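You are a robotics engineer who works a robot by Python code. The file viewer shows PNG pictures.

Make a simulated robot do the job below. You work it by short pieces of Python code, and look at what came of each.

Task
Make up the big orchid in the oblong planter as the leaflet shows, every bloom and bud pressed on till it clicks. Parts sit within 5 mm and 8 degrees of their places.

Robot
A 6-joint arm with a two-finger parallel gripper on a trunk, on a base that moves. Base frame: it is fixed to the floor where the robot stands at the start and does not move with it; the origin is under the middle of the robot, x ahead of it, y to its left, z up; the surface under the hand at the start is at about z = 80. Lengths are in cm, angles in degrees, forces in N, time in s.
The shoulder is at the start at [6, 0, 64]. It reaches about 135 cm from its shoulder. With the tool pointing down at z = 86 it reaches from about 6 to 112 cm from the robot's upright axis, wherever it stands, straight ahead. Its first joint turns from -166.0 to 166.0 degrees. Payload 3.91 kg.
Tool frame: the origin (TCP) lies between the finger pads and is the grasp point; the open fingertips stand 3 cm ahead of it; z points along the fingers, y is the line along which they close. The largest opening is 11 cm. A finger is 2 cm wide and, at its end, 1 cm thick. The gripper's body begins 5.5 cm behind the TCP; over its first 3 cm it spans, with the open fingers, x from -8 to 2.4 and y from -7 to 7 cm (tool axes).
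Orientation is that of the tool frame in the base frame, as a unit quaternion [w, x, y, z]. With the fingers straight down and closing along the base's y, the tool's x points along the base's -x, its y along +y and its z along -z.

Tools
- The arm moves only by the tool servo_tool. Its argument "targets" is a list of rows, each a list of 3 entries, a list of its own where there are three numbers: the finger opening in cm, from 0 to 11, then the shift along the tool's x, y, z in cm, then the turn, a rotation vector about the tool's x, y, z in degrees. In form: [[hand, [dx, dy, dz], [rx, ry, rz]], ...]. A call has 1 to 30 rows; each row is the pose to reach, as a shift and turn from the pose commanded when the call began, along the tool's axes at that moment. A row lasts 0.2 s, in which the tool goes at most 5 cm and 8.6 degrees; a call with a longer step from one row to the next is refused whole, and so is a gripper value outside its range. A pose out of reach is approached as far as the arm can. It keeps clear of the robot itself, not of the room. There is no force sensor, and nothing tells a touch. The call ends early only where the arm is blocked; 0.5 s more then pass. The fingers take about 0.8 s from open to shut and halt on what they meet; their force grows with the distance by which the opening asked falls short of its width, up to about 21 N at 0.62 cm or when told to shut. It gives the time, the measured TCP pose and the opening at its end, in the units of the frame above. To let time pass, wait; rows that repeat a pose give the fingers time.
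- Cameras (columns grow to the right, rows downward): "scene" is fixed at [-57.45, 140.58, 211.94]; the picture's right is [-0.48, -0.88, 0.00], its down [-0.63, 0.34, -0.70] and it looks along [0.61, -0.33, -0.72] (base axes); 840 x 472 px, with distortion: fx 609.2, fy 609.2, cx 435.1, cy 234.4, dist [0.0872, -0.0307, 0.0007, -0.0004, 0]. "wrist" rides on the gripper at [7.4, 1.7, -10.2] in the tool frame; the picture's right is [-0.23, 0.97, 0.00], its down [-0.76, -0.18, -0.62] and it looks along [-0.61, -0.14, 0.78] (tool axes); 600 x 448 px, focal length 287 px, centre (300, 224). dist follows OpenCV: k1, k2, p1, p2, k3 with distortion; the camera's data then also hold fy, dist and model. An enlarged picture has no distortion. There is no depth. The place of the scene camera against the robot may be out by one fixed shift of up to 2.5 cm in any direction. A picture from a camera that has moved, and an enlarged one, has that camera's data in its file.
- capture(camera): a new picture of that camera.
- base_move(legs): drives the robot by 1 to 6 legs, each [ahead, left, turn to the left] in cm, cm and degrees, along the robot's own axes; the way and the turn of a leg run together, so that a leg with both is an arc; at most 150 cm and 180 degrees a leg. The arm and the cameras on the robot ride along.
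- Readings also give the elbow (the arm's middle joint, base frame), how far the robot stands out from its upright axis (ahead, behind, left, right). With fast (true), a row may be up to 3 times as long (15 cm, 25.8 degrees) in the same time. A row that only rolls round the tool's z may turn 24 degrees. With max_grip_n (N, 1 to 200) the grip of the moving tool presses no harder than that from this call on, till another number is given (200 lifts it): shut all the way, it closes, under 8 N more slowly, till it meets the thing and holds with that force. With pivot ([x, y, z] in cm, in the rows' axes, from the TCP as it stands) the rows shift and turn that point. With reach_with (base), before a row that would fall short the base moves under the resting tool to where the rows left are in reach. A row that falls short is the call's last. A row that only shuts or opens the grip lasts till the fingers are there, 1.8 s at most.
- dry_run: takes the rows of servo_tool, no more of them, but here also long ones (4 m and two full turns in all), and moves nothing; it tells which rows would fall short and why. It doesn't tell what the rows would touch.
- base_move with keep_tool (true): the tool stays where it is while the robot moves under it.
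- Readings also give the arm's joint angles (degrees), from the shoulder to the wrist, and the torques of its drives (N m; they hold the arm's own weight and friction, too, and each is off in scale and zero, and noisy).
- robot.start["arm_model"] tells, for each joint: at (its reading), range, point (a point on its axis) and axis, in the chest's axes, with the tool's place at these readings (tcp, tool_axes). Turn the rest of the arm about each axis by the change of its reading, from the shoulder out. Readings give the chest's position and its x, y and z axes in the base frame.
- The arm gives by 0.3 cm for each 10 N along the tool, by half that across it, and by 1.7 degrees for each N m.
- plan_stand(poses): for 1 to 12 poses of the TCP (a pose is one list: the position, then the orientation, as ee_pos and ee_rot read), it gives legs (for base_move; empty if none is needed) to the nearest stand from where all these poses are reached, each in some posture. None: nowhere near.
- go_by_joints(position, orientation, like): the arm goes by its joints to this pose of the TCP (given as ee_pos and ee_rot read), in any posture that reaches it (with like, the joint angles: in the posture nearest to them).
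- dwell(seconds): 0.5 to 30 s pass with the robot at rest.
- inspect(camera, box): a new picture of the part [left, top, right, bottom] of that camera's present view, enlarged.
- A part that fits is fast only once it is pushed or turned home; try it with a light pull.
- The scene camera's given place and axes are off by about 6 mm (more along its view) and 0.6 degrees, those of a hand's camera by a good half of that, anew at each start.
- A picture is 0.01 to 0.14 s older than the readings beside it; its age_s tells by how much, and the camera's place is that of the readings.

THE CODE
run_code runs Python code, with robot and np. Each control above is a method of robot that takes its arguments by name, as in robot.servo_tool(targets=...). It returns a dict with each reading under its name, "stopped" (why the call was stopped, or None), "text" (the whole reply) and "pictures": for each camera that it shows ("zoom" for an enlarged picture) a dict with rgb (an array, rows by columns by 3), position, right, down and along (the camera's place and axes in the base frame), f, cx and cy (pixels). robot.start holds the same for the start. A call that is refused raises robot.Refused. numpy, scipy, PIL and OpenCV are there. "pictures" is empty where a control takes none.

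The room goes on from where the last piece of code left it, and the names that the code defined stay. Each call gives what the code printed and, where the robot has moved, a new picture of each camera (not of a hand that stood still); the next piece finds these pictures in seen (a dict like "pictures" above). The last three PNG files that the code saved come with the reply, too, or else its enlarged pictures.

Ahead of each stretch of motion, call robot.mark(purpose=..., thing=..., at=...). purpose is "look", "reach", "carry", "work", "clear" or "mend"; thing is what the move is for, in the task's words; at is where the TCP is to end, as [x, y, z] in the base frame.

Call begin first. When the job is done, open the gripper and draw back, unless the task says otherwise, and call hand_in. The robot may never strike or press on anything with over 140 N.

Request:
begin()

```text
The code runs in /workdir/runs/start0.
t: 0.0
ee_pos: [50.69, 29.25, 110.84]
ee_rot: [0.0, 0.0, 1.0, 0.0]
finger_gap: 11.0
joint angles: [-33.3, -5.6, 0.0, 92.0, -0.1, 93.6, 33.3]
joint torques: [0.49, -20.55, -1.38, -21.28, 0.01, -0.28, -0.03]
elbow: [4.86, -0.91, 123.23]
robot x, y, heading: [0.04, -0.07, 0.2]
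stands out: [63.0, 30.5, 36.3, 30.5]
chest position: [6.15, -0.04, 63.89]
chest axes: [[1.0, 0.0, -0.0023], [0.0, 1.0, -0.0009], [0.0023, 0.0009, 1.0]]
at 0 s; pictures: scene, wrist
```

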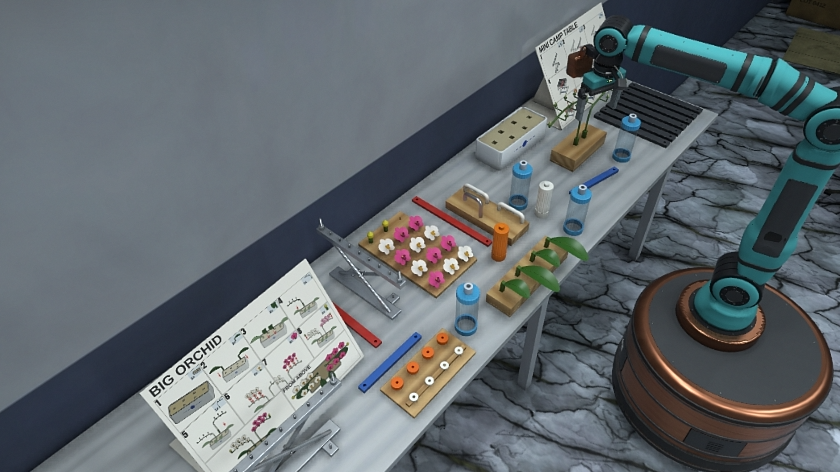

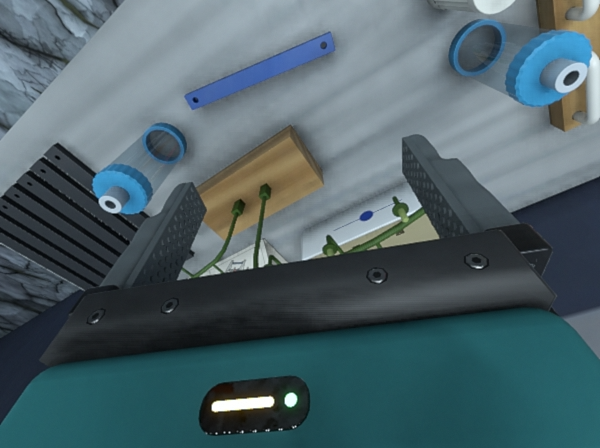

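```python
print(robot.start.keys())
for k,v in robot.start.items():
    if k!='pictures': print(k, v)
for k,v in robot.start['pictures'].items():
    print(k,{a:b for a,b in v.items() if a!='rgb'})
r=robot.inspect(camera='scene',box=[135,250,375,472])
print({a:b for a,b in r['pictures']['zoom'].items() if a!='rgb'}, r['pictures']['zoom']['rgb'].shape)
```

```text
dict_keys(['stopped', 'text', 't', 'ee_pos', 'ee_rot', 'finger_gap', 'joint angles', 'joint torques', 'elbow', 'robot x, y, heading', 'stands out', 'chest position', 'chest axes', 'pictures', 'arm_model'])
stopped None
text t: 0.0
ee_pos: [50.69, 29.25, 110.84]
ee_rot: [0.0, 0.0, 1.0, 0.0]
finger_gap: 11.0
joint angles: [-33.3, -5.6, 0.0, 92.0, -0.1, 93.6, 33.3]
joint torques: [0.49, -20.55, -1.38, -21.28, 0.01, -0.28, -0.03]
elbow: [4.86, -0.91, 123.23]
robot x, y, heading: [0.04, -0.07, 0.2]
stands out: [63.0, 30.5, 36.3, 30.5]
chest position: [6.15, -0.04, 63.89]
chest axes: [[1.0, 0.0, -0.0023], [0.0, 1.0, -0.0009], [0.0023, 0.0009, 1.0]]
t 0.0
ee_pos [50.69, 29.25, 110.84]
ee_rot [0.0, 0.0, 1.0, 0.0]
finger_gap 11.0
joint angles [-33.3, -5.6, 0.0, 92.0, -0.1, 93.6, 33.3]
joint torques [0.49, -20.55, -1.38, -21.28, 0.01, -0.28, -0.03]
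elbow [4.86, -0.91, 123.23]
robot x, y, heading [0.04, -0.07, 0.2]
stands out [63.0, 30.5, 36.3, 30.5]
chest position [6.15, -0.04, 63.89]
chest axes [[1.0, 0.0, -0.0023], [0.0, 1.0, -0.0009], [0.0023, 0.0009, 1.0]]
arm_model {'at': [-33.3, -5.62, 0.0, 91.96, -0.09, 93.57, 33.28], 'range': [[-164.0, 164.0], [-84.0, 118.0], [0.0, 0.0], [2.0, 147.0], [-164.0, 164.0], [-115.0, 115.0], [-172.0, 172.0]], 'point': [[-0.11, -0.04, -14.93], [-0.15, -0.06, 0.07], [-1.64, -1.03, 17.76], [-1.29, -0.77, 59.51], [13.06, 8.66, 65.29], [44.09, 29.05, 67.75], [44.12, 29.05, 60.75]], 'axis': [[0.0023, 0.0009, -1.0], [-0.5491, 0.8358, -0.0005], [0.0, 0.0, 0.0], [-0.5491, 0.8358, -0.0005], [0.8339, 0.5479, 0.0663], [-0.549, 0.8358, -0.0021], [0.0046, 0.0005, -1.0]], 'slides': [False, False, False, False, False, False, False], 'tcp': [44.18, 29.06, 47.25], 'tool_axes': [[-1.0, -0.0003, -0.0046], [-0.0003, 1.0, 0.0005], [0.0046, 0.0005, -1.0]]}
scene {'position': array([-57.45, 140.58, 211.94]), 'right': array([-0.4755, -0.8797,  0.    ]), 'down': array([-0.6319,  0.3415, -0.6958]), 'along': array([ 0.6121, -0.3308, -0.7182]), 'f': 609.2, 'cx': 435.1, 'cy': 234.4, 'fy': 609.2, 'dist': array([ 0.0872, -0.0307,  0.0007, -0.0004,  0.    ]), 'model': 'radial', 'age_s': 0.103}
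wrist {'position': array([ 43.31,  31.04, 121.11]), 'right': array([ 0.2271,  0.9739, -0.0013]), 'down': array([ 0.7612, -0.1767,  0.6239]), 'along': array([ 0.6074, -0.1427, -0.7815]), 'f': 287.1, 'cx': 300.0, 'cy': 224.0, 'age_s': 0.101}
{'position': array([-57.45, 140.58, 211.94]), 'right': array([-0.4755, -0.8797,  0.    ]), 'down': array([-0.6319,  0.3415, -0.6958]), 'along': array([ 0.6121, -0.3308, -0.7182]), 'f': 1319.2, 'cx': 802.7, 'cy': -33.0, 'age_s': 0.103} (475, 840, 3)
at 0 s; pictures: 002_zoom.png
```

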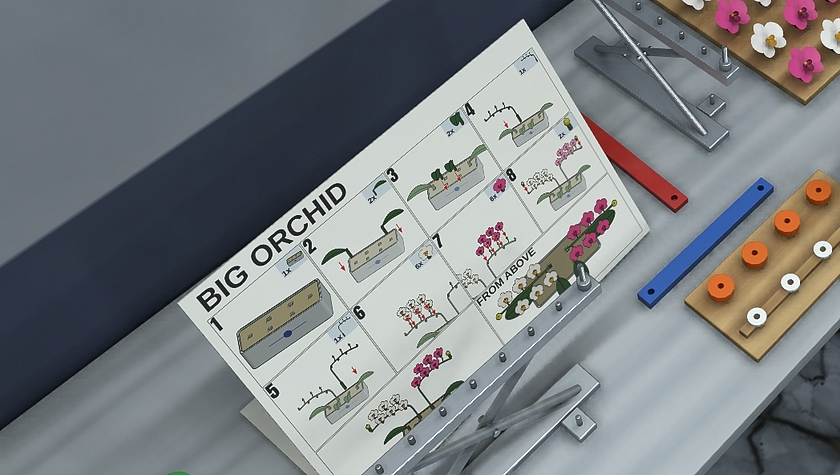

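```python
from PIL import Image
import cv2
def zoom(cam,box,name=None):
    r=robot.inspect(camera=cam,box=box)
    p=r['pictures']['zoom']
    if name: Image.fromarray(p['rgb']).save(name)
    return p
Z={}
Z['a']=zoom('scene',[145,340,285,420],'a.png')
Z['b']=zoom('scene',[220,270,360,350],'b.png')
Z['c']=zoom('scene',[175,390,315,470],'c.png')
```

```text
at 0 s; pictures: a.png, b.png, c.png
```

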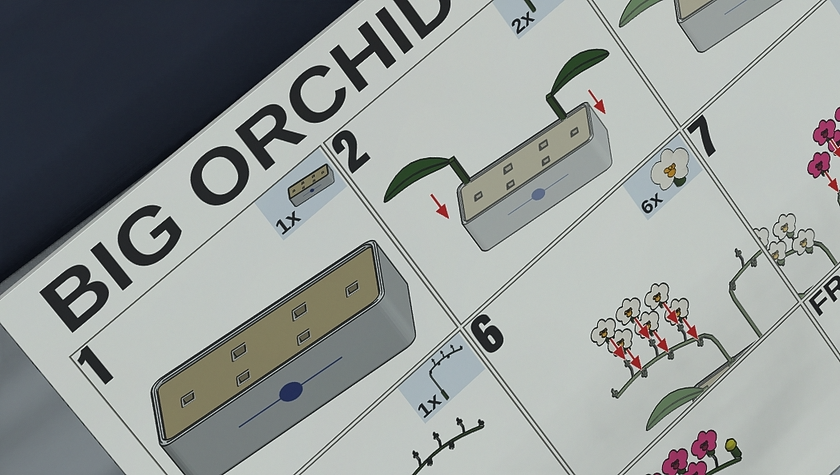

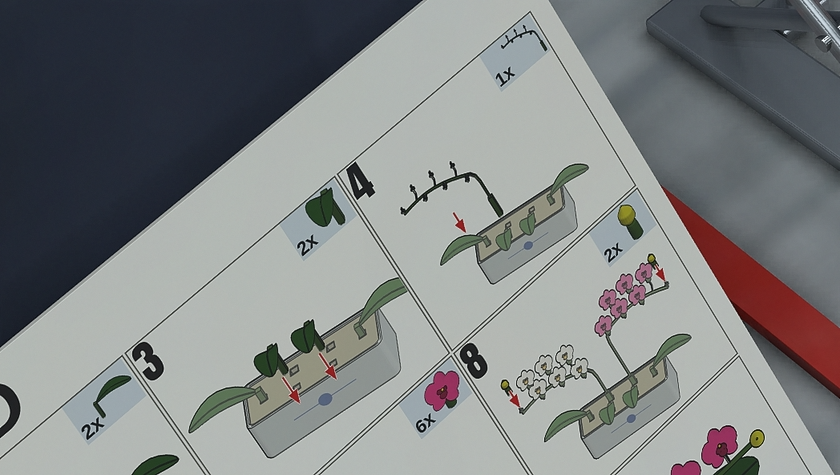

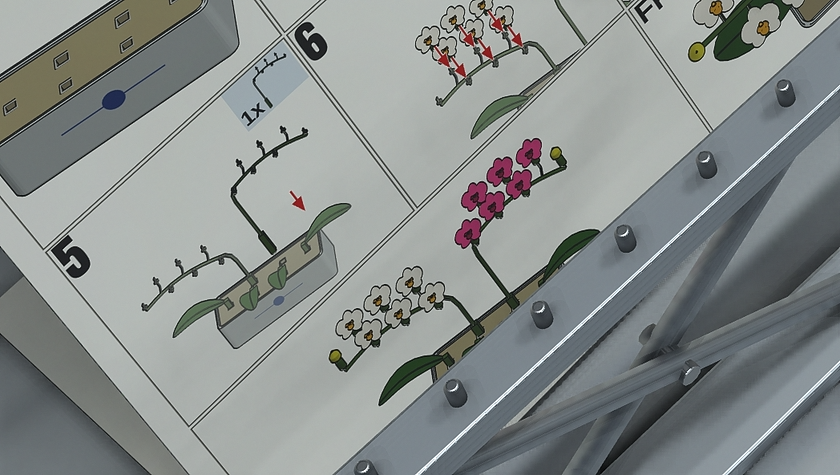

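```python
def ray(p,u,v):
    if 'dist' in p:
        K=np.array([[p['f'],0,p['cx']],[0,p.get('fy',p['f']),p['cy']],[0,0,1]])
        x,y=cv2.undistortPoints(np.array([[[u,v]]],float),K,np.array(p['dist']))[0,0]
    else:
        x=(u-p['cx'])/p['f'];y=(v-p['cy'])/p['f']
    d=x*np.array(p['right'])+y*np.array(p['down'])+np.array(p['along'])
    return d/np.linalg.norm(d)
def onz(p,u,v,z):
    d=ray(p,u,v);o=np.array(p['position']);return o+d*(z-o[2])/d[2]
def proj(p,X):
    X=np.array(X,float);d=X-np.array(p['position'])
    x=d@np.array(p['right'])/(d@np.array(p['along']));y=d@np.array(p['down'])/(d@np.array(p['along']))
    if 'dist' in p:
        k1,k2,p1,p2,k3=p['dist'];r2=x*x+y*y;s=1+k1*r2+k2*r2**2+k3*r2**3
        x,y=x*s+2*p1*x*y+p2*(r2+2*x*x),y*s+p1*(r2+2*y*y)+2*p2*x*y
    return np.stack([p['f']*x+p['cx'],p['f']*y+p['cy']],-1)
z0=zoom('scene',[135,250,375,472])
def nrm(p,u,v): return [(u-p['cx'])/p['f'],(v-p['cy'])/p['f']]
# grid corners in z0: panel1 top-left, panel4 top-right, panel 8 bottom-right, panel5 bottom-left
src=np.float32([nrm(z0,208,318),nrm(z0,526,48),nrm(z0,606,174),nrm(z0,316,453)])
dst=np.float32([[40,40],[2040,40],[2040,1040],[40,1040]])
H=cv2.getPerspectiveTransform(src,dst)
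out=np.zeros((1600,2100,3),np.uint8)
for x0 in range(130,380,60):
  for y0 in range(250,470,35):
    y1=min(y0+79,472); 
    p=zoom('scene',[x0,y1-79,x0+140,y1])
    Kinv=np.array([[1/p['f'],0,-p['cx']/p['f']],[0,1/p['f'],-p['cy']/p['f']],[0,0,1]])
    w=cv2.warpPerspective(p['rgb'],H@Kinv,(2100,1600),flags=cv2.INTER_CUBIC)
    m=cv2.warpPerspective(np.ones(p['rgb'].shape[:2],np.uint8),H@Kinv,(2100,1600),flags=cv2.INTER_NEAREST)
    m=cv2.erode(m,np.ones((9,9),np.uint8))
    out[m>0]=w[m>0]
Image.fromarray(out[:1060,:1060]).save('a.png');Image.fromarray(out[:1060,1020:]).save('b.png');Image.fromarray(out[1020:,:]).save('c.png')
```

```text
at 0 s; pictures: a.png, b.png
```

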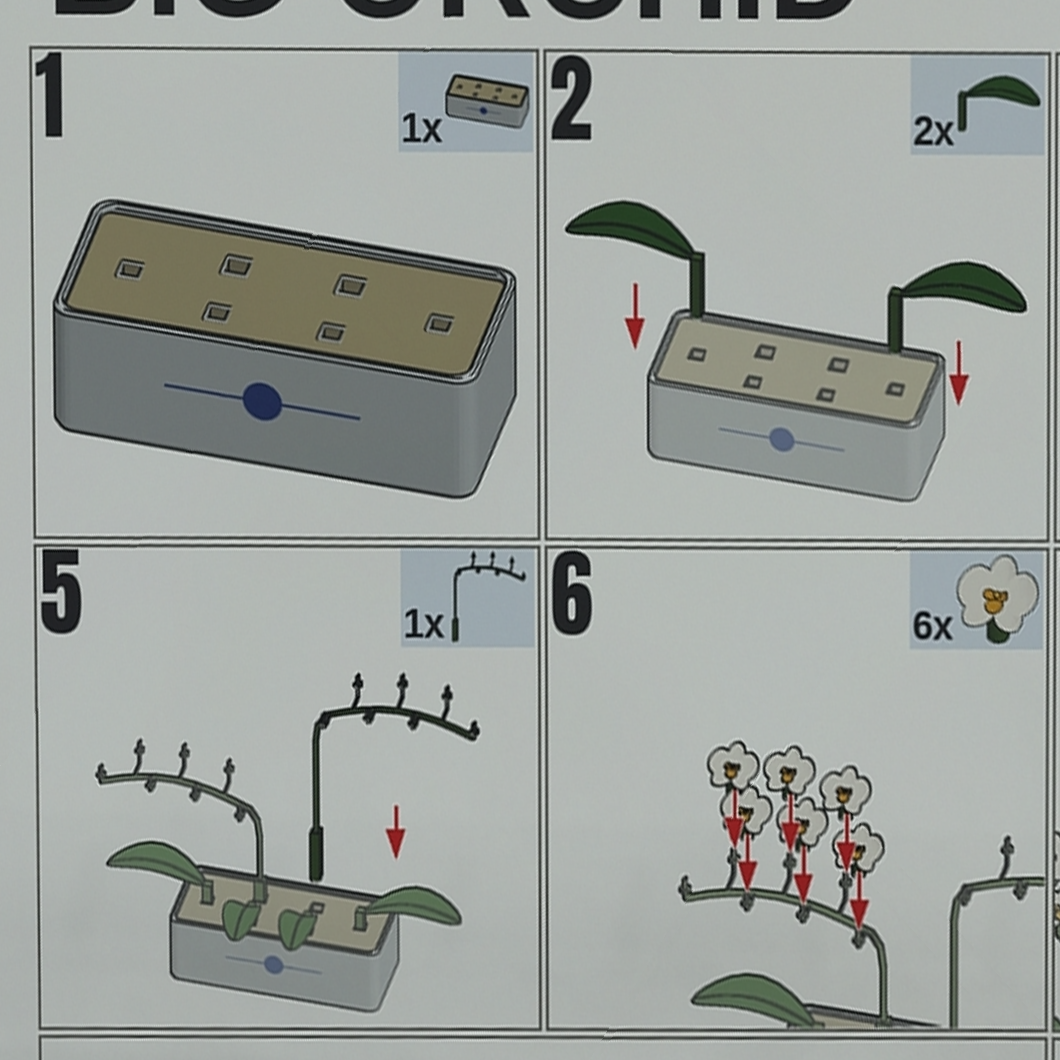

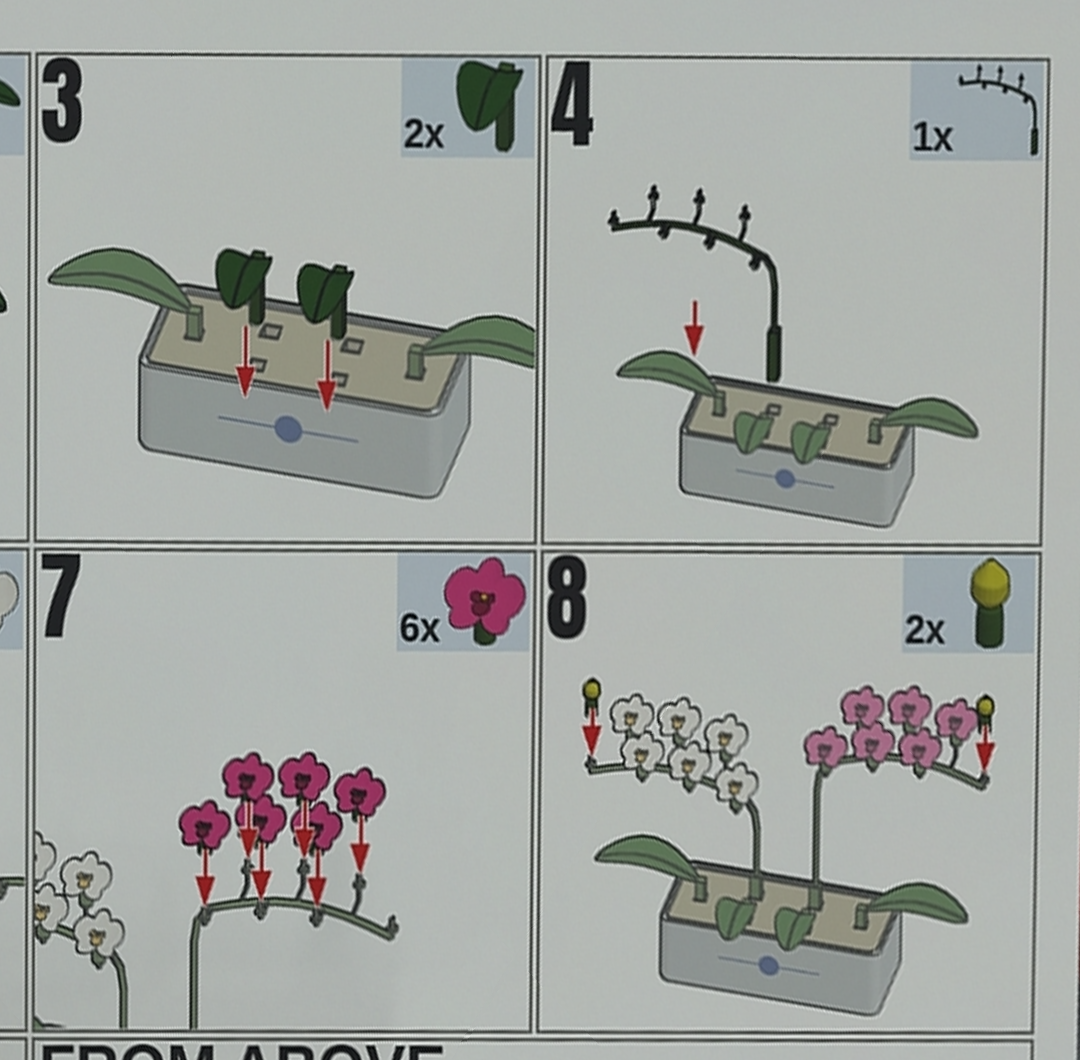

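```python
Image.fromarray(out[1020:,:1060]).save('a.png');Image.fromarray(out[1020:,1020:]).save('b.png')
leaflet=out.copy()
p=zoom('scene',[455,70,655,183],'c.png')
```

```text
at 0 s; pictures: a.png, b.png, c.png
```

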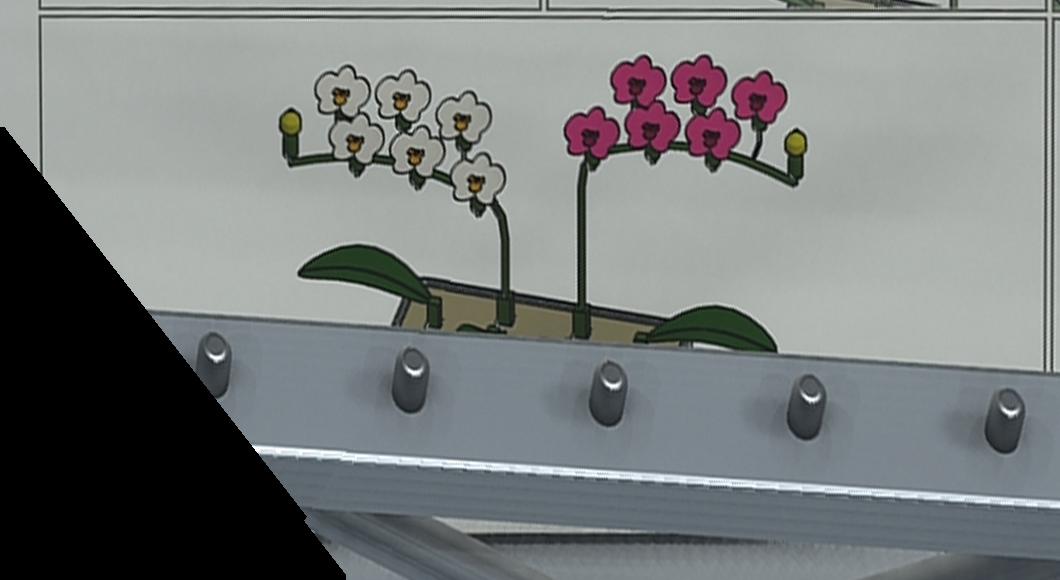

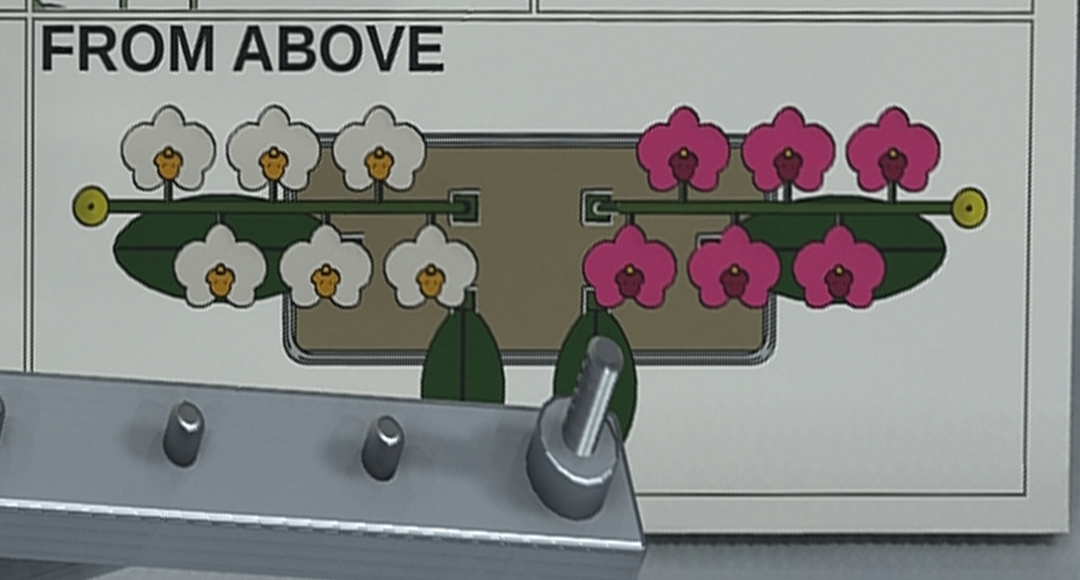

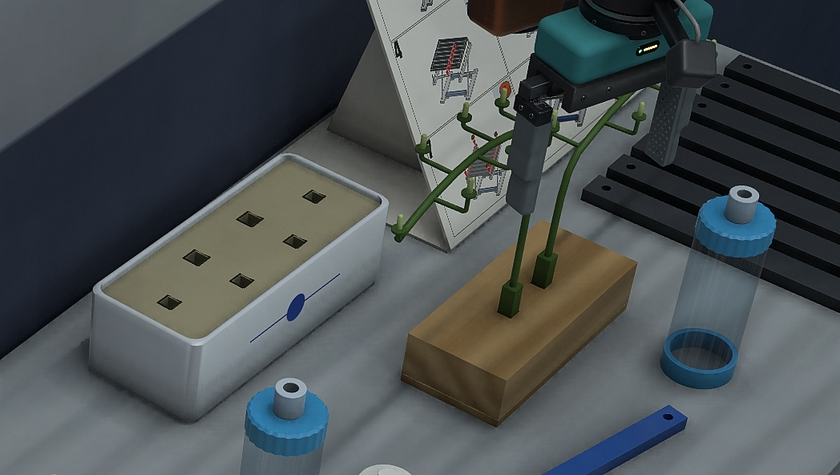

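```python
Z['bl']=zoom('scene',[350,205,510,295],'a.png')
Z['lf']=zoom('scene',[470,230,620,315],'b.png')
Z['st']=zoom('scene',[520,85,660,170],'c.png')
```

```text
at 0 s; pictures: a.png, b.png, c.png
```

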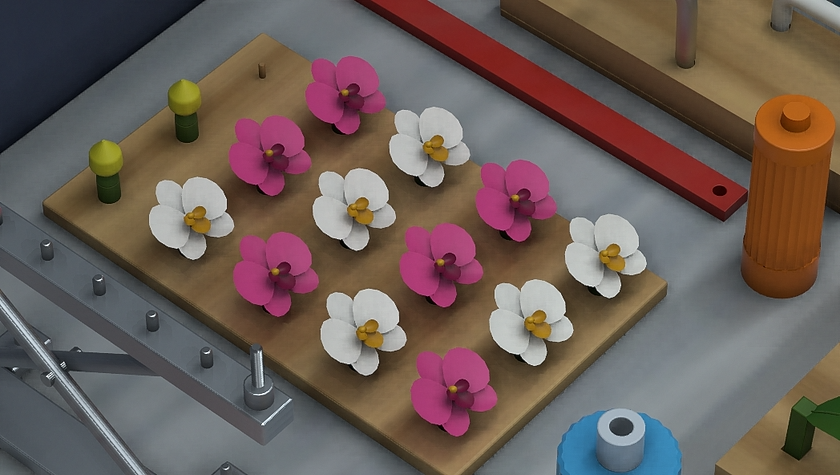

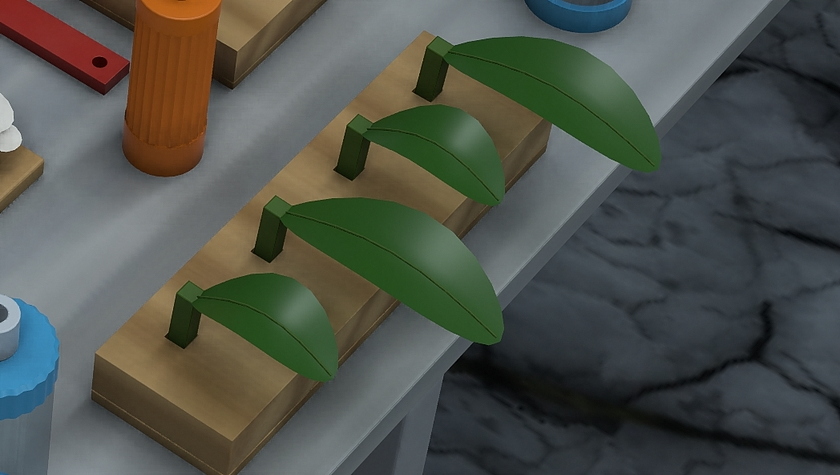

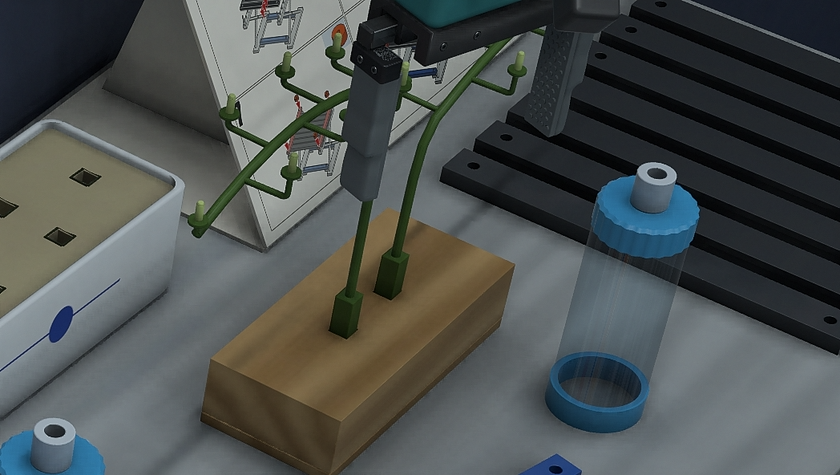

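```python
S0=robot.start['pictures']['scene'];W0=robot.start['pictures']['wrist']
def topdown(p,z,x0,x1,y0,y1,s):
    # image: up=+x, left=+y
    xs=np.arange(x1,x0,-1/s);ys=np.arange(y1,y0,-1/s)
    X,Y=np.meshgrid(xs,ys,indexing='ij')
    uv=proj(p,np.stack([X,Y,np.full_like(X,z)],-1)).astype(np.float32)
    return cv2.remap(p['rgb'],uv[...,0],uv[...,1],cv2.INTER_CUBIC)
def grid(im,x0,x1,y0,y1,s,step=10):
    im=im.copy()
    for x in np.arange(np.ceil(x0/step)*step,x1,step):
        r=int((x1-x)*s);cv2.line(im,(0,r),(im.shape[1],r),(255,255,0),1);cv2.putText(im,'%g'%x,(2,r-2),0,0.45,(255,0,0),1)
    for y in np.arange(np.ceil(y0/step)*step,y1,step):
        c=int((y1-y)*s);cv2.line(im,(c,0),(c,im.shape[0]),(255,255,0),1);cv2.putText(im,'%g'%y,(c+2,12),0,0.45,(255,0,0),1)
    return im
im=topdown(S0,80,15,105,-30,150,7)
Image.fromarray(grid(im,15,105,-30,150,7)).save('a.png')
Z['w1']=zoom('wrist',[150,100,450,324],'b.png')
Z['pl']=zoom('scene',[450,100,590,179],'c.png')
```

```text
at 0 s; pictures: a.png, b.png, c.png
```

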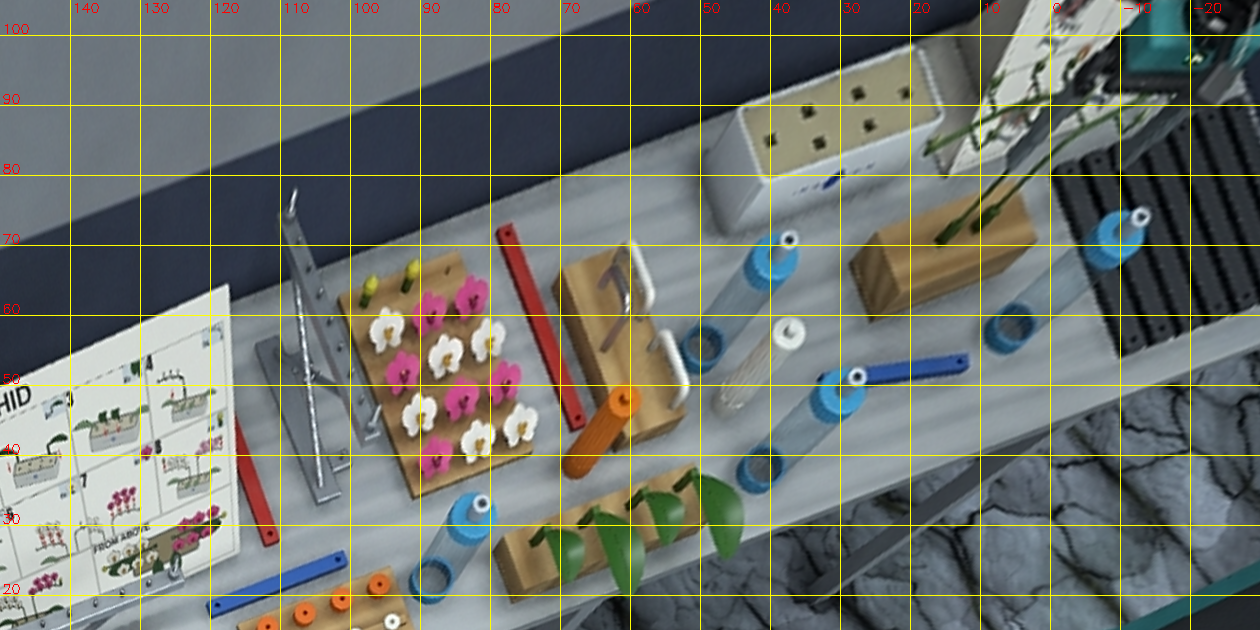

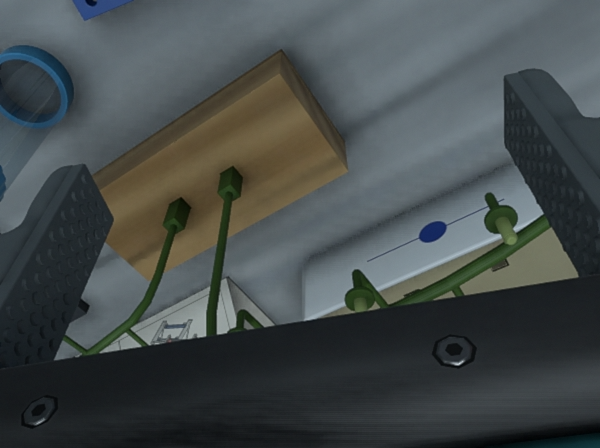

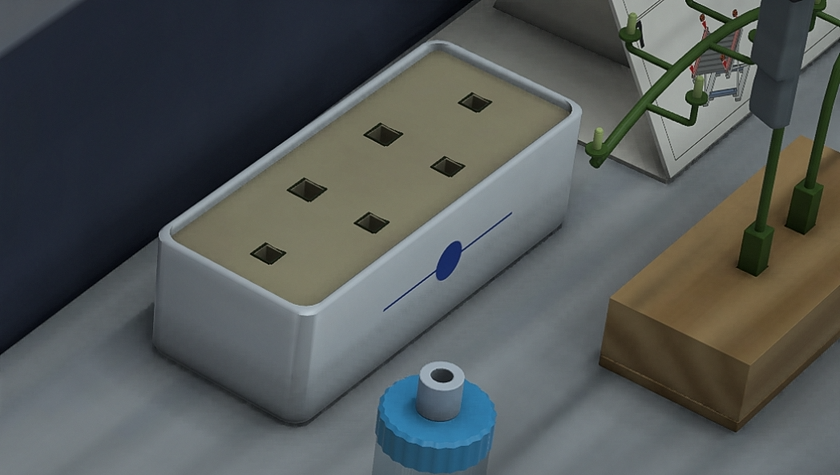

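```python
def up(p,name,s=1.5,pts=None):
    im=cv2.resize(p['rgb'],None,fx=s,fy=s,interpolation=cv2.INTER_CUBIC)
    if pts is not None:
        for q in np.atleast_2d(proj(p,np.array(pts))):
            cv2.drawMarker(im,(int(round((q[0]+.5)*s-.5)),int(round((q[1]+.5)*s-.5))),(255,0,0),cv2.MARKER_CROSS,9,1)
    Image.fromarray(im).save(name)
T=np.array([50.69,29.25,110.84])
pts=[T+[sx,sy,-3] for sx in(-1,1) for sy in(-6.5,-5.5,5.5,6.5)]
Z['g0']=zoom('scene',[535,55,675,134]);up(Z['g0'],'a.png',1,pts)
Z['bl1']=zoom('scene',[350,205,490,284]);
p=zoom('scene',[360,215,430,254]);up(p,'b.png',1)
p=zoom('scene',[410,245,480,290]);up(p,'c.png',1)
print({a:b for a,b in p.items() if a!='rgb'})
```

```text
{'position': array([-57.45, 140.58, 211.94]), 'right': array([-0.4755, -0.8797,  0.    ]), 'down': array([-0.6319,  0.3415, -0.6958]), 'along': array([ 0.6121, -0.3308, -0.7182]), 'f': 6430.7, 'cx': 315.7, 'cy': -111.9, 'age_s': 0.103}
at 0 s; pictures: a.png, b.png, c.png
```

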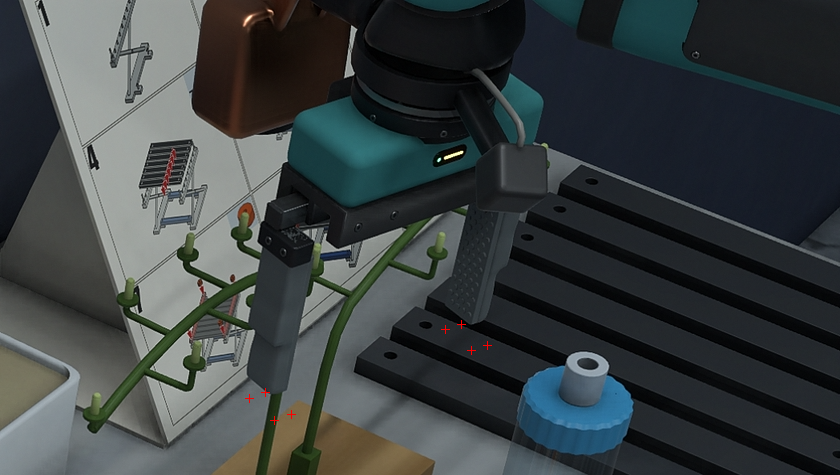

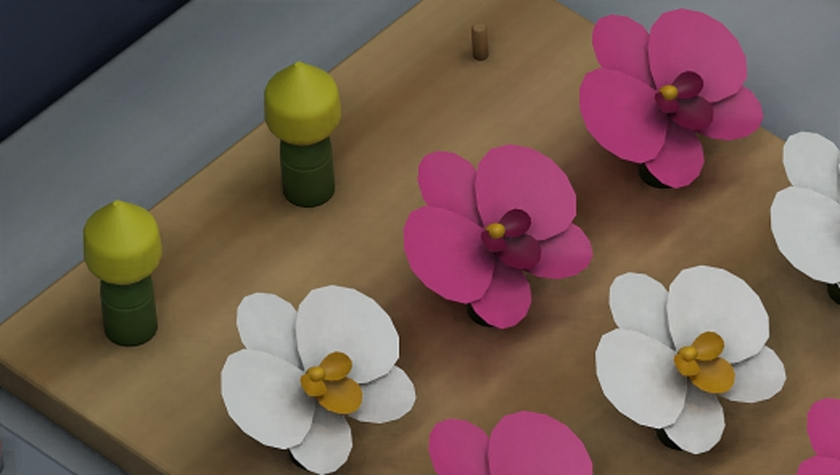

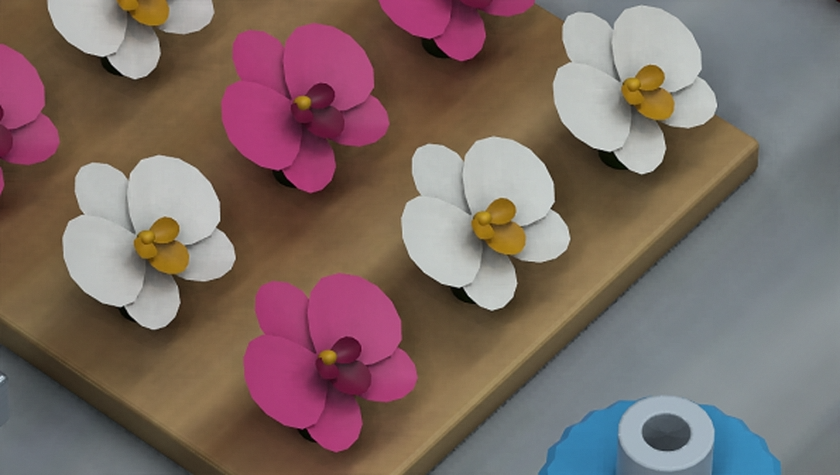

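```python
def sheet(ps,name,cols=2,s=1.0):
    ims=[cv2.resize(p['rgb'] if isinstance(p,dict) else p,None,fx=s,fy=s,interpolation=cv2.INTER_CUBIC) for p in ps]
    h=max(i.shape[0] for i in ims);w=max(i.shape[1] for i in ims)
    rows=(len(ims)+cols-1)//cols
    o=np.zeros((rows*h,cols*w,3),np.uint8)
    for k,i in enumerate(ims): o[(k//cols)*h:(k//cols)*h+i.shape[0],(k%cols)*w:(k%cols)*w+i.shape[1]]=i
    Image.fromarray(o).save(name)
Z['w0a']=zoom('wrist',[170,20,350,154],'a.png')
Z['w0b']=zoom('wrist',[200,140,420,304],'b.png')
Z['w0c']=zoom('wrist',[0,120,200,269],'c.png')
```

```text
at 0 s; pictures: a.png, b.png, c.png
```

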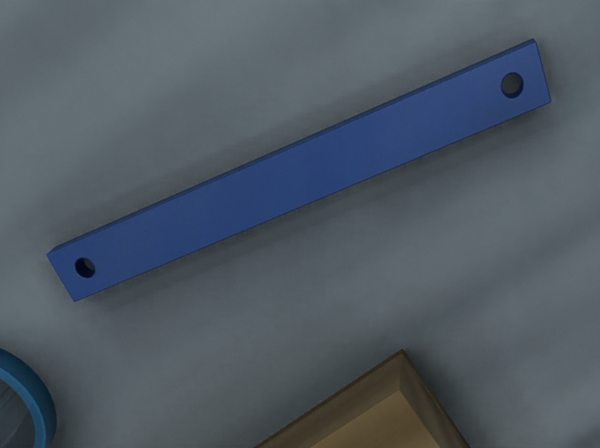

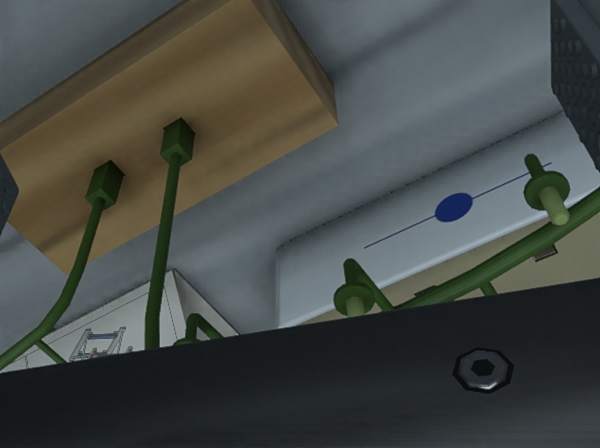

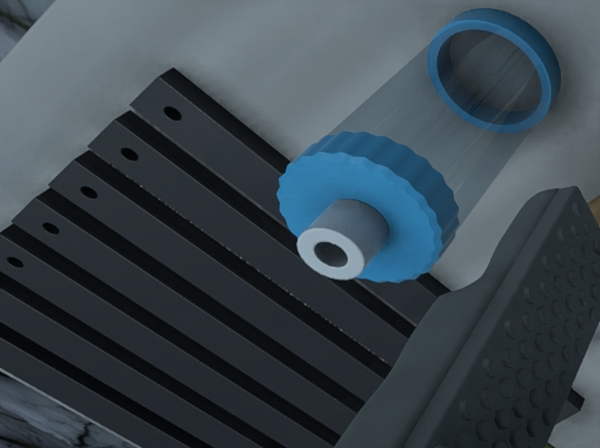

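```python
Z['w0d']=zoom('wrist',[440,0,600,120],'a.png')
Z['s0a']=zoom('scene',[500,130,640,209],'b.png')
Z['s0b']=zoom('scene',[560,85,700,164],'c.png')
```

```text
at 0 s; pictures: a.png, b.png, c.png
```

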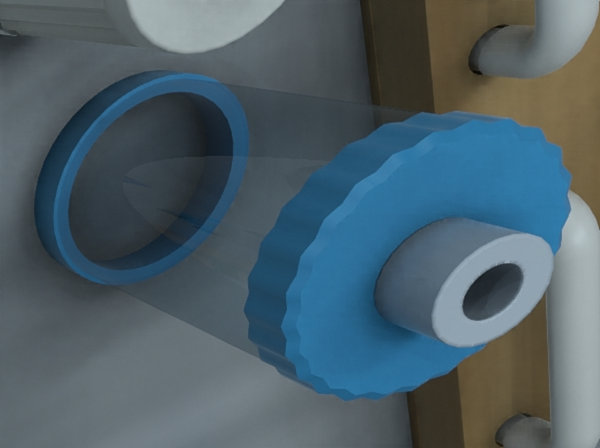

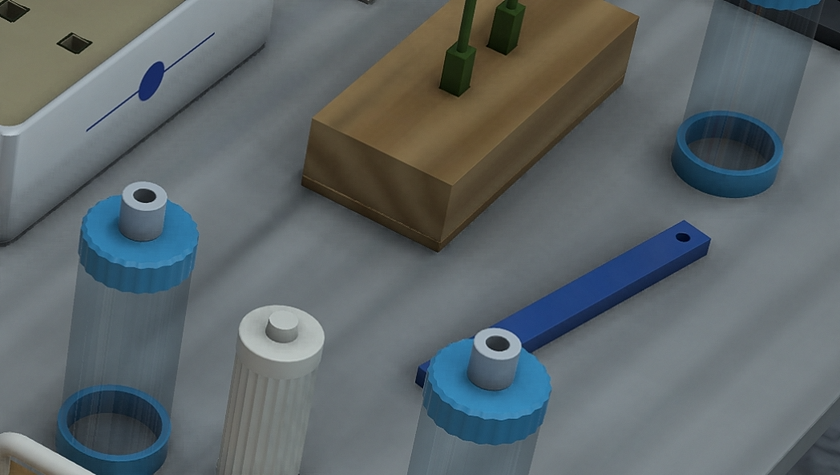

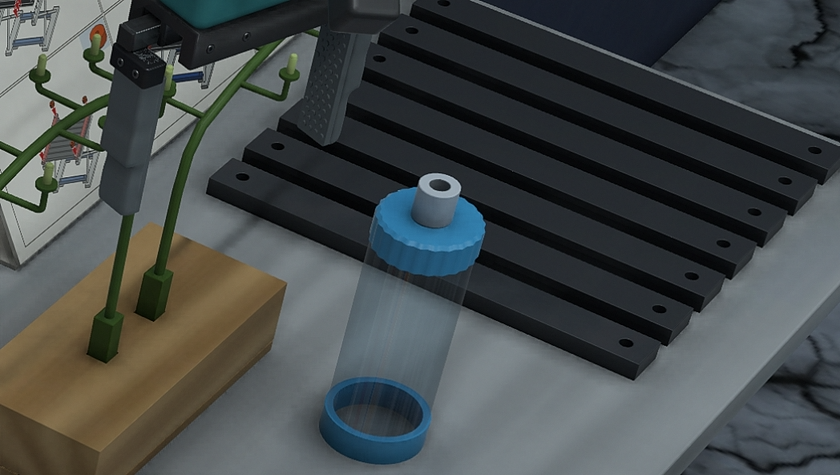

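```python
from scipy.spatial.transform import Rotation as Rot
from scipy.optimize import least_squares
Z['w0e']=zoom('wrist',[350,120,550,290]);Z['w0f']=zoom('wrist',[70,170,270,330])
sheet([Z['w0e'],Z['w0f']],'a.png')
Z['g0b']=zoom('scene',[570,72,630,128],'b.png')
print(Z['w0e']['rgb'].shape,Z['w0f']['rgb'].shape,Z['g0b']['rgb'].shape)
r=robot.dry_run(targets=[[11,[0,0,0],[0,0,0]]]);print(r['text'])
r=robot.capture(camera='wrist');print(r.keys(), r['text'])
```

```text
(448, 600, 3) (448, 600, 3) (475, 840, 3)
every row is in reach
dict_keys(['stopped', 'text', 'taken', 'pictures']) taken
at 0 s; pictures: scene, wrist, a.png, b.png
```

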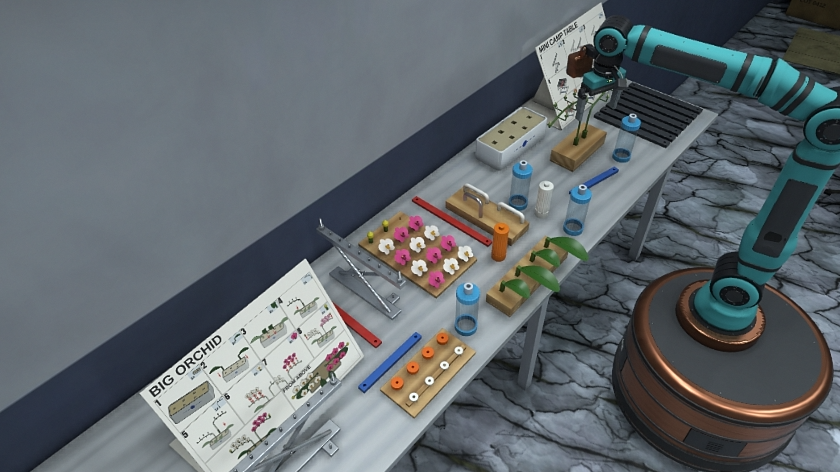

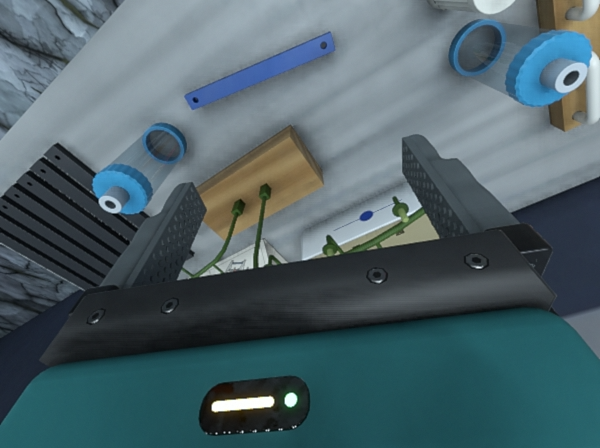

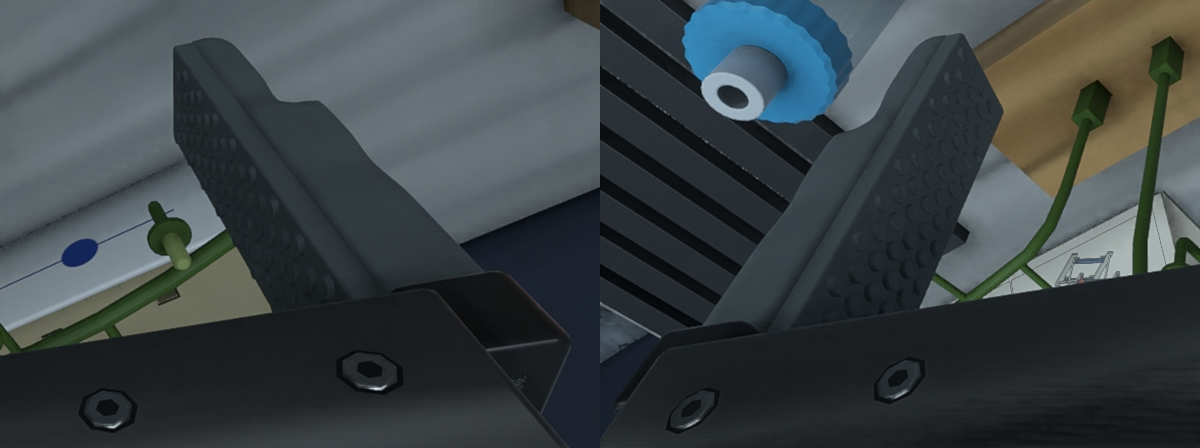

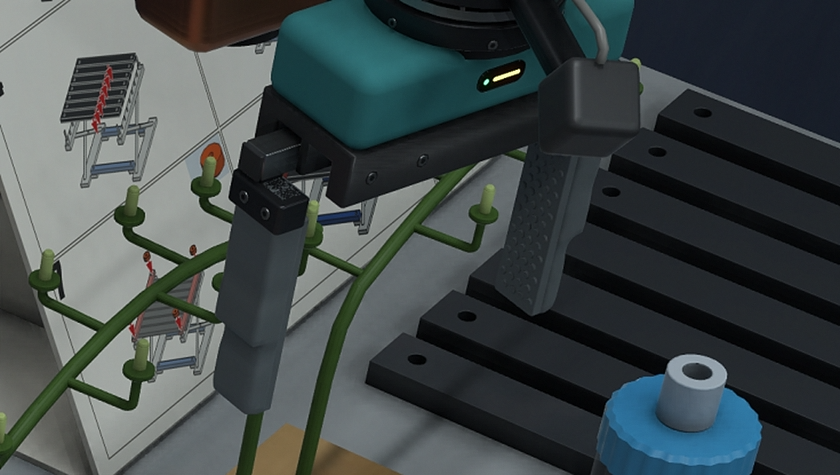

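```python
def q2R(q): return Rot.from_quat([q[1],q[2],q[3],q[0]]).as_matrix()
def camR(p): 
    M=np.stack([p['right'],p['down'],p['along']],1);U,_,Vt=np.linalg.svd(M);return U@Vt
# nominal camera in tool frame from start readings
R0=q2R(robot.start['ee_rot']);T0=np.array(robot.start['ee_pos'])
Rtc=R0.T@camR(W0);ttc=R0.T@(W0['position']-T0);print(Rtc,ttc)
CAL=np.zeros(12)
def is_scene(p): return p['position'][2]>200
def cam(p,c=None):
    c=CAL if c is None else c
    R=camR(p);o=np.array(p['position'],float)
    if is_scene(p): return o+c[0:3],R@Rot.from_rotvec(np.radians(c[3:6])).as_matrix()
    return o+R@c[6:9],R@Rot.from_rotvec(np.radians(c[9:12])).as_matrix()
def fix(p,c=None):
    o,R=cam(p,c);q=dict(p);q['position']=o;q['right']=R[:,0];q['down']=R[:,1];q['along']=R[:,2];return q
def tri(obs,c=None,verbose=False):
    A=np.zeros((3,3));b=np.zeros(3);L=[]
    for p,u,v in obs:
        q=fix(p,c);d=ray(q,u,v);o=q['position'];w=1.0 if not is_scene(p) else 0.5
        M=(np.eye(3)-np.outer(d,d));A+=w*M;b+=w*M@o;L.append((M,o))
    X=np.linalg.solve(A,b)
    if verbose: print(X.round(2),[round(float(np.linalg.norm(M@(X-o))),3) for M,o in L])
    return X
OBS={
'barR':[(Z['w0a'],85,267),(Z['s0a'],683,237.5)],
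'barRf':[(Z['w0a'],47,254),(Z['s0a'],710,237)],
'barRr':[(Z['w0a'],75,302),(Z['s0a'],685,220)],
'bFL':[(Z['w0a'],400,390),(Z['s0a'],452,184)],
'bRL':[(Z['w0b'],338,124),(Z['s0a'],313,119)],
'bFR':[(Z['w0b'],1,151),(Z['s0a'],639,16)],
'bRR':[(Z['w0b'],68,275),(Z['s0b'],151,223)],
'bFLb':[(Z['w0a'],403,350),(Z['s0a'],438,252)],
'dot':[(Z['w0b'],454,207.5),(Z['s0a'],151.5,80.5)],
'lineR':[(Z['w0b'],365,247),(Z['s0a'],214,33)],
'lineL':[(Z['w0b'],551,162.5),(Z['s0a'],86,131)],
'spR':[(Z['w0c'],330,254),(Z['s0b'],440,185.5)],
'spM':[(Z['w0d'],493,292),(Z['s0a'],144.5,195.5)],
'sl1':[(Z['w0c'],172.5,113.5),(Z['s0b'],626,343)],
'sl3':[(Z['w0c'],88.5,192),(Z['s0b'],692,276)],
'sl5':[(Z['w0c'],15,262),(Z['s0b'],754,212)],
}
# tool-fixed features: (picture,u,v,T,R)
TOBS={
'scr1':[(Z['w0e'],369,371,T0,R0),(Z['g0b'],372,177,T0,R0)],
'scr2':[(Z['w0e'],108,409,T0,R0),(Z['g0b'],422,160,T0,R0)],
'led':[(W0,291,400,T0,R0),(Z['g0b'],486.5,82,T0,R0)],
}
KOBS=[(Z['w0e'],174,48,T0+R0@[1,5.5,3]),(Z['w0e'],174,134,T0+R0@[-1,5.5,3]),(Z['w0f'],362,33,T0+R0@[1,-5.5,3]),(Z['w0f'],403,112,T0+R0@[-1,-5.5,3]),
(Z['g0b'],534,316,T0+R0@[1,-5.5,3]),(Z['g0b'],496,290,T0+R0@[-1,-5.5,3])]
def rres(p,u,v,X,c):
    q=fix(p,c);R=np.stack([q['right'],q['down'],q['along']],1);d=R.T@ray(q,u,v);e=R.T@(X-q['position'])
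    return (e[:2]-d[:2]/d[2]*e[2])
def solve(verbose=True,ksig=0.08):
    global CAL,PTS,TPTS
    names=list(OBS);tn=list(TOBS)
    X0=[tri(OBS[n]) for n in names]
    Y0=[TOBS[n][0][4].T@(tri([o[:3] for o in TOBS[n] if np.allclose(o[3],TOBS[n][0][3])])-TOBS[n][0][3]) for n in tn]
    def f(x):
        c=x[:12];r=[c[:3]/1.5,c[3:6]/0.5,c[6:9]/0.25,c[9:12]/0.3]
        for i,n in enumerate(names):
            for p,u,v in OBS[n]: r.append(rres(p,u,v,x[12+3*i:15+3*i],c)/0.06)
        k=12+3*len(names)
        for i,n in enumerate(tn):
            for p,u,v,T,R in TOBS[n]: r.append(rres(p,u,v,T+R@x[k+3*i:k+3+3*i],c)/0.06)
        for p,u,v,X in KOBS: r.append(rres(p,u,v,X,c)/ksig)
        return np.concatenate(r)
    s=least_squares(f,np.concatenate([CAL]+X0+Y0),loss='soft_l1',f_scale=2)
    CAL=s.x[:12];PTS={n:s.x[12+3*i:15+3*i] for i,n in enumerate(names)};k=12+3*len(names);TPTS={n:s.x[k+3*i:k+3+3*i] for i,n in enumerate(tn)}
    sd=np.sqrt(np.diag(np.linalg.inv(s.jac.T@s.jac)))
    print('CAL',CAL.round(2),'\nsd ',sd[:12].round(2))
    if verbose:
        for n in names: print(n,PTS[n].round(2),[round(float(np.linalg.norm(rres(p,u,v,PTS[n],CAL))),2) for p,u,v in OBS[n]])
        for n in tn: print(n,TPTS[n].round(2),[round(float(np.linalg.norm(rres(p,u,v,T+R@TPTS[n],CAL))),2) for p,u,v,T,R in TOBS[n]])
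        print([rres(p,u,v,X,CAL).round(2).tolist() for p,u,v,X in KOBS])
solve()
```

```text
[[-0.22711095 -0.76124472 -0.60739368]
 [ 0.97386803 -0.17669464 -0.14268873]
 [ 0.00129783 -0.62392746  0.78148118]] [  7.38   1.79 -10.27]
CAL [ 0.49 -0.71 -1.5  -0.14  0.02 -0.03  0.15  0.16 -0.17 -0.08  0.08 -0.06] 
sd  [1.02 1.05 1.   0.24 0.23 0.24 0.08 0.08 0.09 0.23 0.23 0.22]
barR [50.97 15.07 81.03] [0.02, 0.03]
barRf [50.15 13.91 81.21] [0.04, 0.04]
barRr [52.12 14.02 81.01] [0.02, 0.02]
bFL [57.4  26.57 84.59] [0.04, 0.04]
bRL [65.86 29.62 84.3 ] [0.01, 0.01]
bFR [60.67 13.3  88.99] [0.21, 0.83]
bRR [73.02 10.9  84.21] [0.01, 0.01]
bFLb [57.5  26.51 79.74] [0.01, 0.01]
dot [73.21 35.33 84.09] [0.0, 0.0]
lineR [75.17 29.7  84.02] [0.04, 0.04]
lineL [71.25 41.01 84.02] [0.02, 0.02]
spR [55.57  8.05 96.72] [0.05, 0.06]
spM [53.23 50.91 96.34] [0.04, 0.04]
sl1 [53.86 -8.78 81.34] [0.03, 0.03]
sl3 [ 56.7  -16.41  81.47] [0.01, 0.01]
sl5 [ 59.58 -24.01  81.58] [0.02, 0.03]
scr1 [ 2.18  4.56 -6.27] [0.03, 0.03]
scr2 [ 2.14  2.5  -6.24] [0.04, 0.04]
led [ 2.26  0.59 -8.63] [0.02, 0.02]
[[-0.03, -0.1], [-0.01, 0.06], [0.0, -0.05], [0.06, 0.01], [-0.0, 0.01], [-0.0, -0.12]]
at 0 s; pictures: none, as the robot has not moved
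```

```python
del OBS['bFR'];solve(False)
def onplane(p,u,v,P,n):
    q=fix(p);d=ray(q,u,v);o=q['position'];n=np.array(n,float);return o+d*((np.array(P)-o)@n)/(d@n)
def oz(p,u,v,z): return onplane(p,u,v,[0,0,z],[0,0,1])
def axes(a): a=np.radians(a);return np.array([np.cos(a),np.sin(a),0]),np.array([-np.sin(a),np.cos(a),0])
U,V=axes(19.5)
def uvz(X): X=np.array(X);return np.array([X@U,X@V,X[2]]).round(2)
print('peg top',uvz(tri([(Z['w0b'],560,217),(Z['g0b'],142,341)],verbose=True)))
print('collar',uvz(tri([(Z['w0b'],547,191),(Z['g0b'],138,368)],verbose=True)))
fL=tri([(Z['w0b'],177,154),(Z['s0b'],109,316)],verbose=True);fR=tri([(Z['w0b'],102,197),(Z['s0b'],158,273)],verbose=True)
print('foot tops',uvz(fL),uvz(fR))
print('dot',uvz(PTS['dot']))
print('rim',uvz(onplane(Z['pl'],450,211,PTS['dot'],U)),'bottom',uvz(onplane(Z['pl'],440,320,PTS['dot'],U)))
for n,(u,v) in dict(L=(268,253),R=(475,102),FL=(372,222),FR=(448,166),BL=(307,189),BR=(383,134)).items(): print(n,uvz(oz(Z['pl'],u,v,88)))
for n,(u,v) in dict(tip=(95,427),a1=(150,375),a2=(200,315),a3=(250,280),r1=(345,310),r2=(385,262),r3=(420,225)).items(): print(n,uvz(onplane(Z['g0'],u,v,fL,U)))
for n,(u,v) in dict(b1=(129,281),b2=(191,235),b3=(245,215)).items(): print(n,uvz(onplane(Z['g0'],u,v,fL+3*U,U)))
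for n,(u,v) in dict(f3=(198,343),f1=(317,247),rf=(441,235)).items(): print(n,uvz(onplane(Z['g0'],u,v,fL-3*U,U)))
print('hand',uvz(T0),[uvz(T0+[sx,sy,-3]) for sx in(-1,1) for sy in (-6.5,6.5)])
for n,(u,v) in dict(c1=(95,354),c2=(230,438),c3=(548,120),c4=(426,32)).items(): print(n,uvz(oz(Z['lf'],u,v,83.2)))
print('blockbottom',uvz(oz(Z['lf'],92,400,79.9)))
print('table leg',oz(S0,524,385,0),oz(S0,635,258,0))
print('edge',uvz(oz(S0,400,463,80)),uvz(oz(S0,717,113,80)),uvz(oz(S0,460,155,80)),uvz(oz(S0,60,452,80)))
for n,(u,v) in dict(b1=(468,286),b2=(582,187),b3=(523,162)).items(): print(n,oz(S0,u,v,96.5).round(1),uvz(oz(S0,u,v,96.5)))
```

```text
CAL [ 0.43 -0.38 -1.39 -0.12  0.06  0.06  0.15  0.17 -0.17 -0.07  0.12 -0.12] 
sd  [1.02 1.03 0.99 0.23 0.23 0.24 0.08 0.08 0.09 0.23 0.23 0.22]
[ 56.02  35.26 106.68] [0.038, 0.076]
peg top [ 64.57  14.54 106.68]
[ 56.01  35.24 105.6 ] [0.022, 0.044]
collar [ 64.56  14.52 105.6 ]
[64.09 21.3  87.13] [0.041, 0.082]
[65.78 16.56 87.25] [0.063, 0.126]
foot tops [67.52 -1.32 87.13] [67.53 -6.35 87.25]
dot [80.8   8.9  84.11]
rim [80.8   9.45 87.8 ] bottom [80.8   9.01 79.93]
L [85.76 19.35 88.  ]
R [85.67  0.44 88.  ]
FL [83.24 13.35 88.  ]
FR [83.19  6.4  88.  ]
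BL [87.73 13.36 88.  ]
BR [87.7   6.41 88.  ]
tip [ 67.52  17.87 102.1 ]
a1 [ 67.52  13.23 102.75]
a2 [ 67.52   9.17 104.25]
a3 [ 67.52   4.53 104.01]
r1 [67.52 -7.1  96.3 ]
r2 [ 67.52 -10.72  97.56]
r3 [ 67.52 -14.05  98.29]
b1 [ 70.52  11.5  106.08]
b2 [ 70.52   5.96 106.06]
b3 [ 70.52   0.57 104.65]
f3 [ 64.52  14.57 106.75]
f1 [ 64.52   3.97 107.02]
rf [ 64.52 -10.28 100.8 ]
hand [ 57.55  10.65 110.84] [array([ 54.43,   4.86, 107.84]), array([ 58.77,  17.11, 107.84]), array([ 56.32,   4.19, 107.84]), array([ 60.66,  16.44, 107.84])]
c1 [50.65 66.97 83.2 ]
c2 [42.88 66.65 83.2 ]
c3 [43.05 39.87 83.2 ]
c4 [51.19 38.9  83.2 ]
blockbottom [50.48 67.08 79.9 ]
table leg [34.27877159 51.65148469  0.        ] [ 64.56563259 -30.19325386   0.        ]
edge [ 36.94 113.82  80.  ] [ 42.62 -55.6   80.  ] [96.19 24.07 80.  ] [ 93.84 160.23  80.  ]
b1 [20.8 89.  96.5] [49.3  76.94 96.5 ]
b2 [36.3 42.8 96.5] [48.52 28.23 96.5 ]
b3 [53.3 51.  96.5] [67.31 30.3  96.5 ]
at 0 s; pictures: none, as the robot has not moved
```

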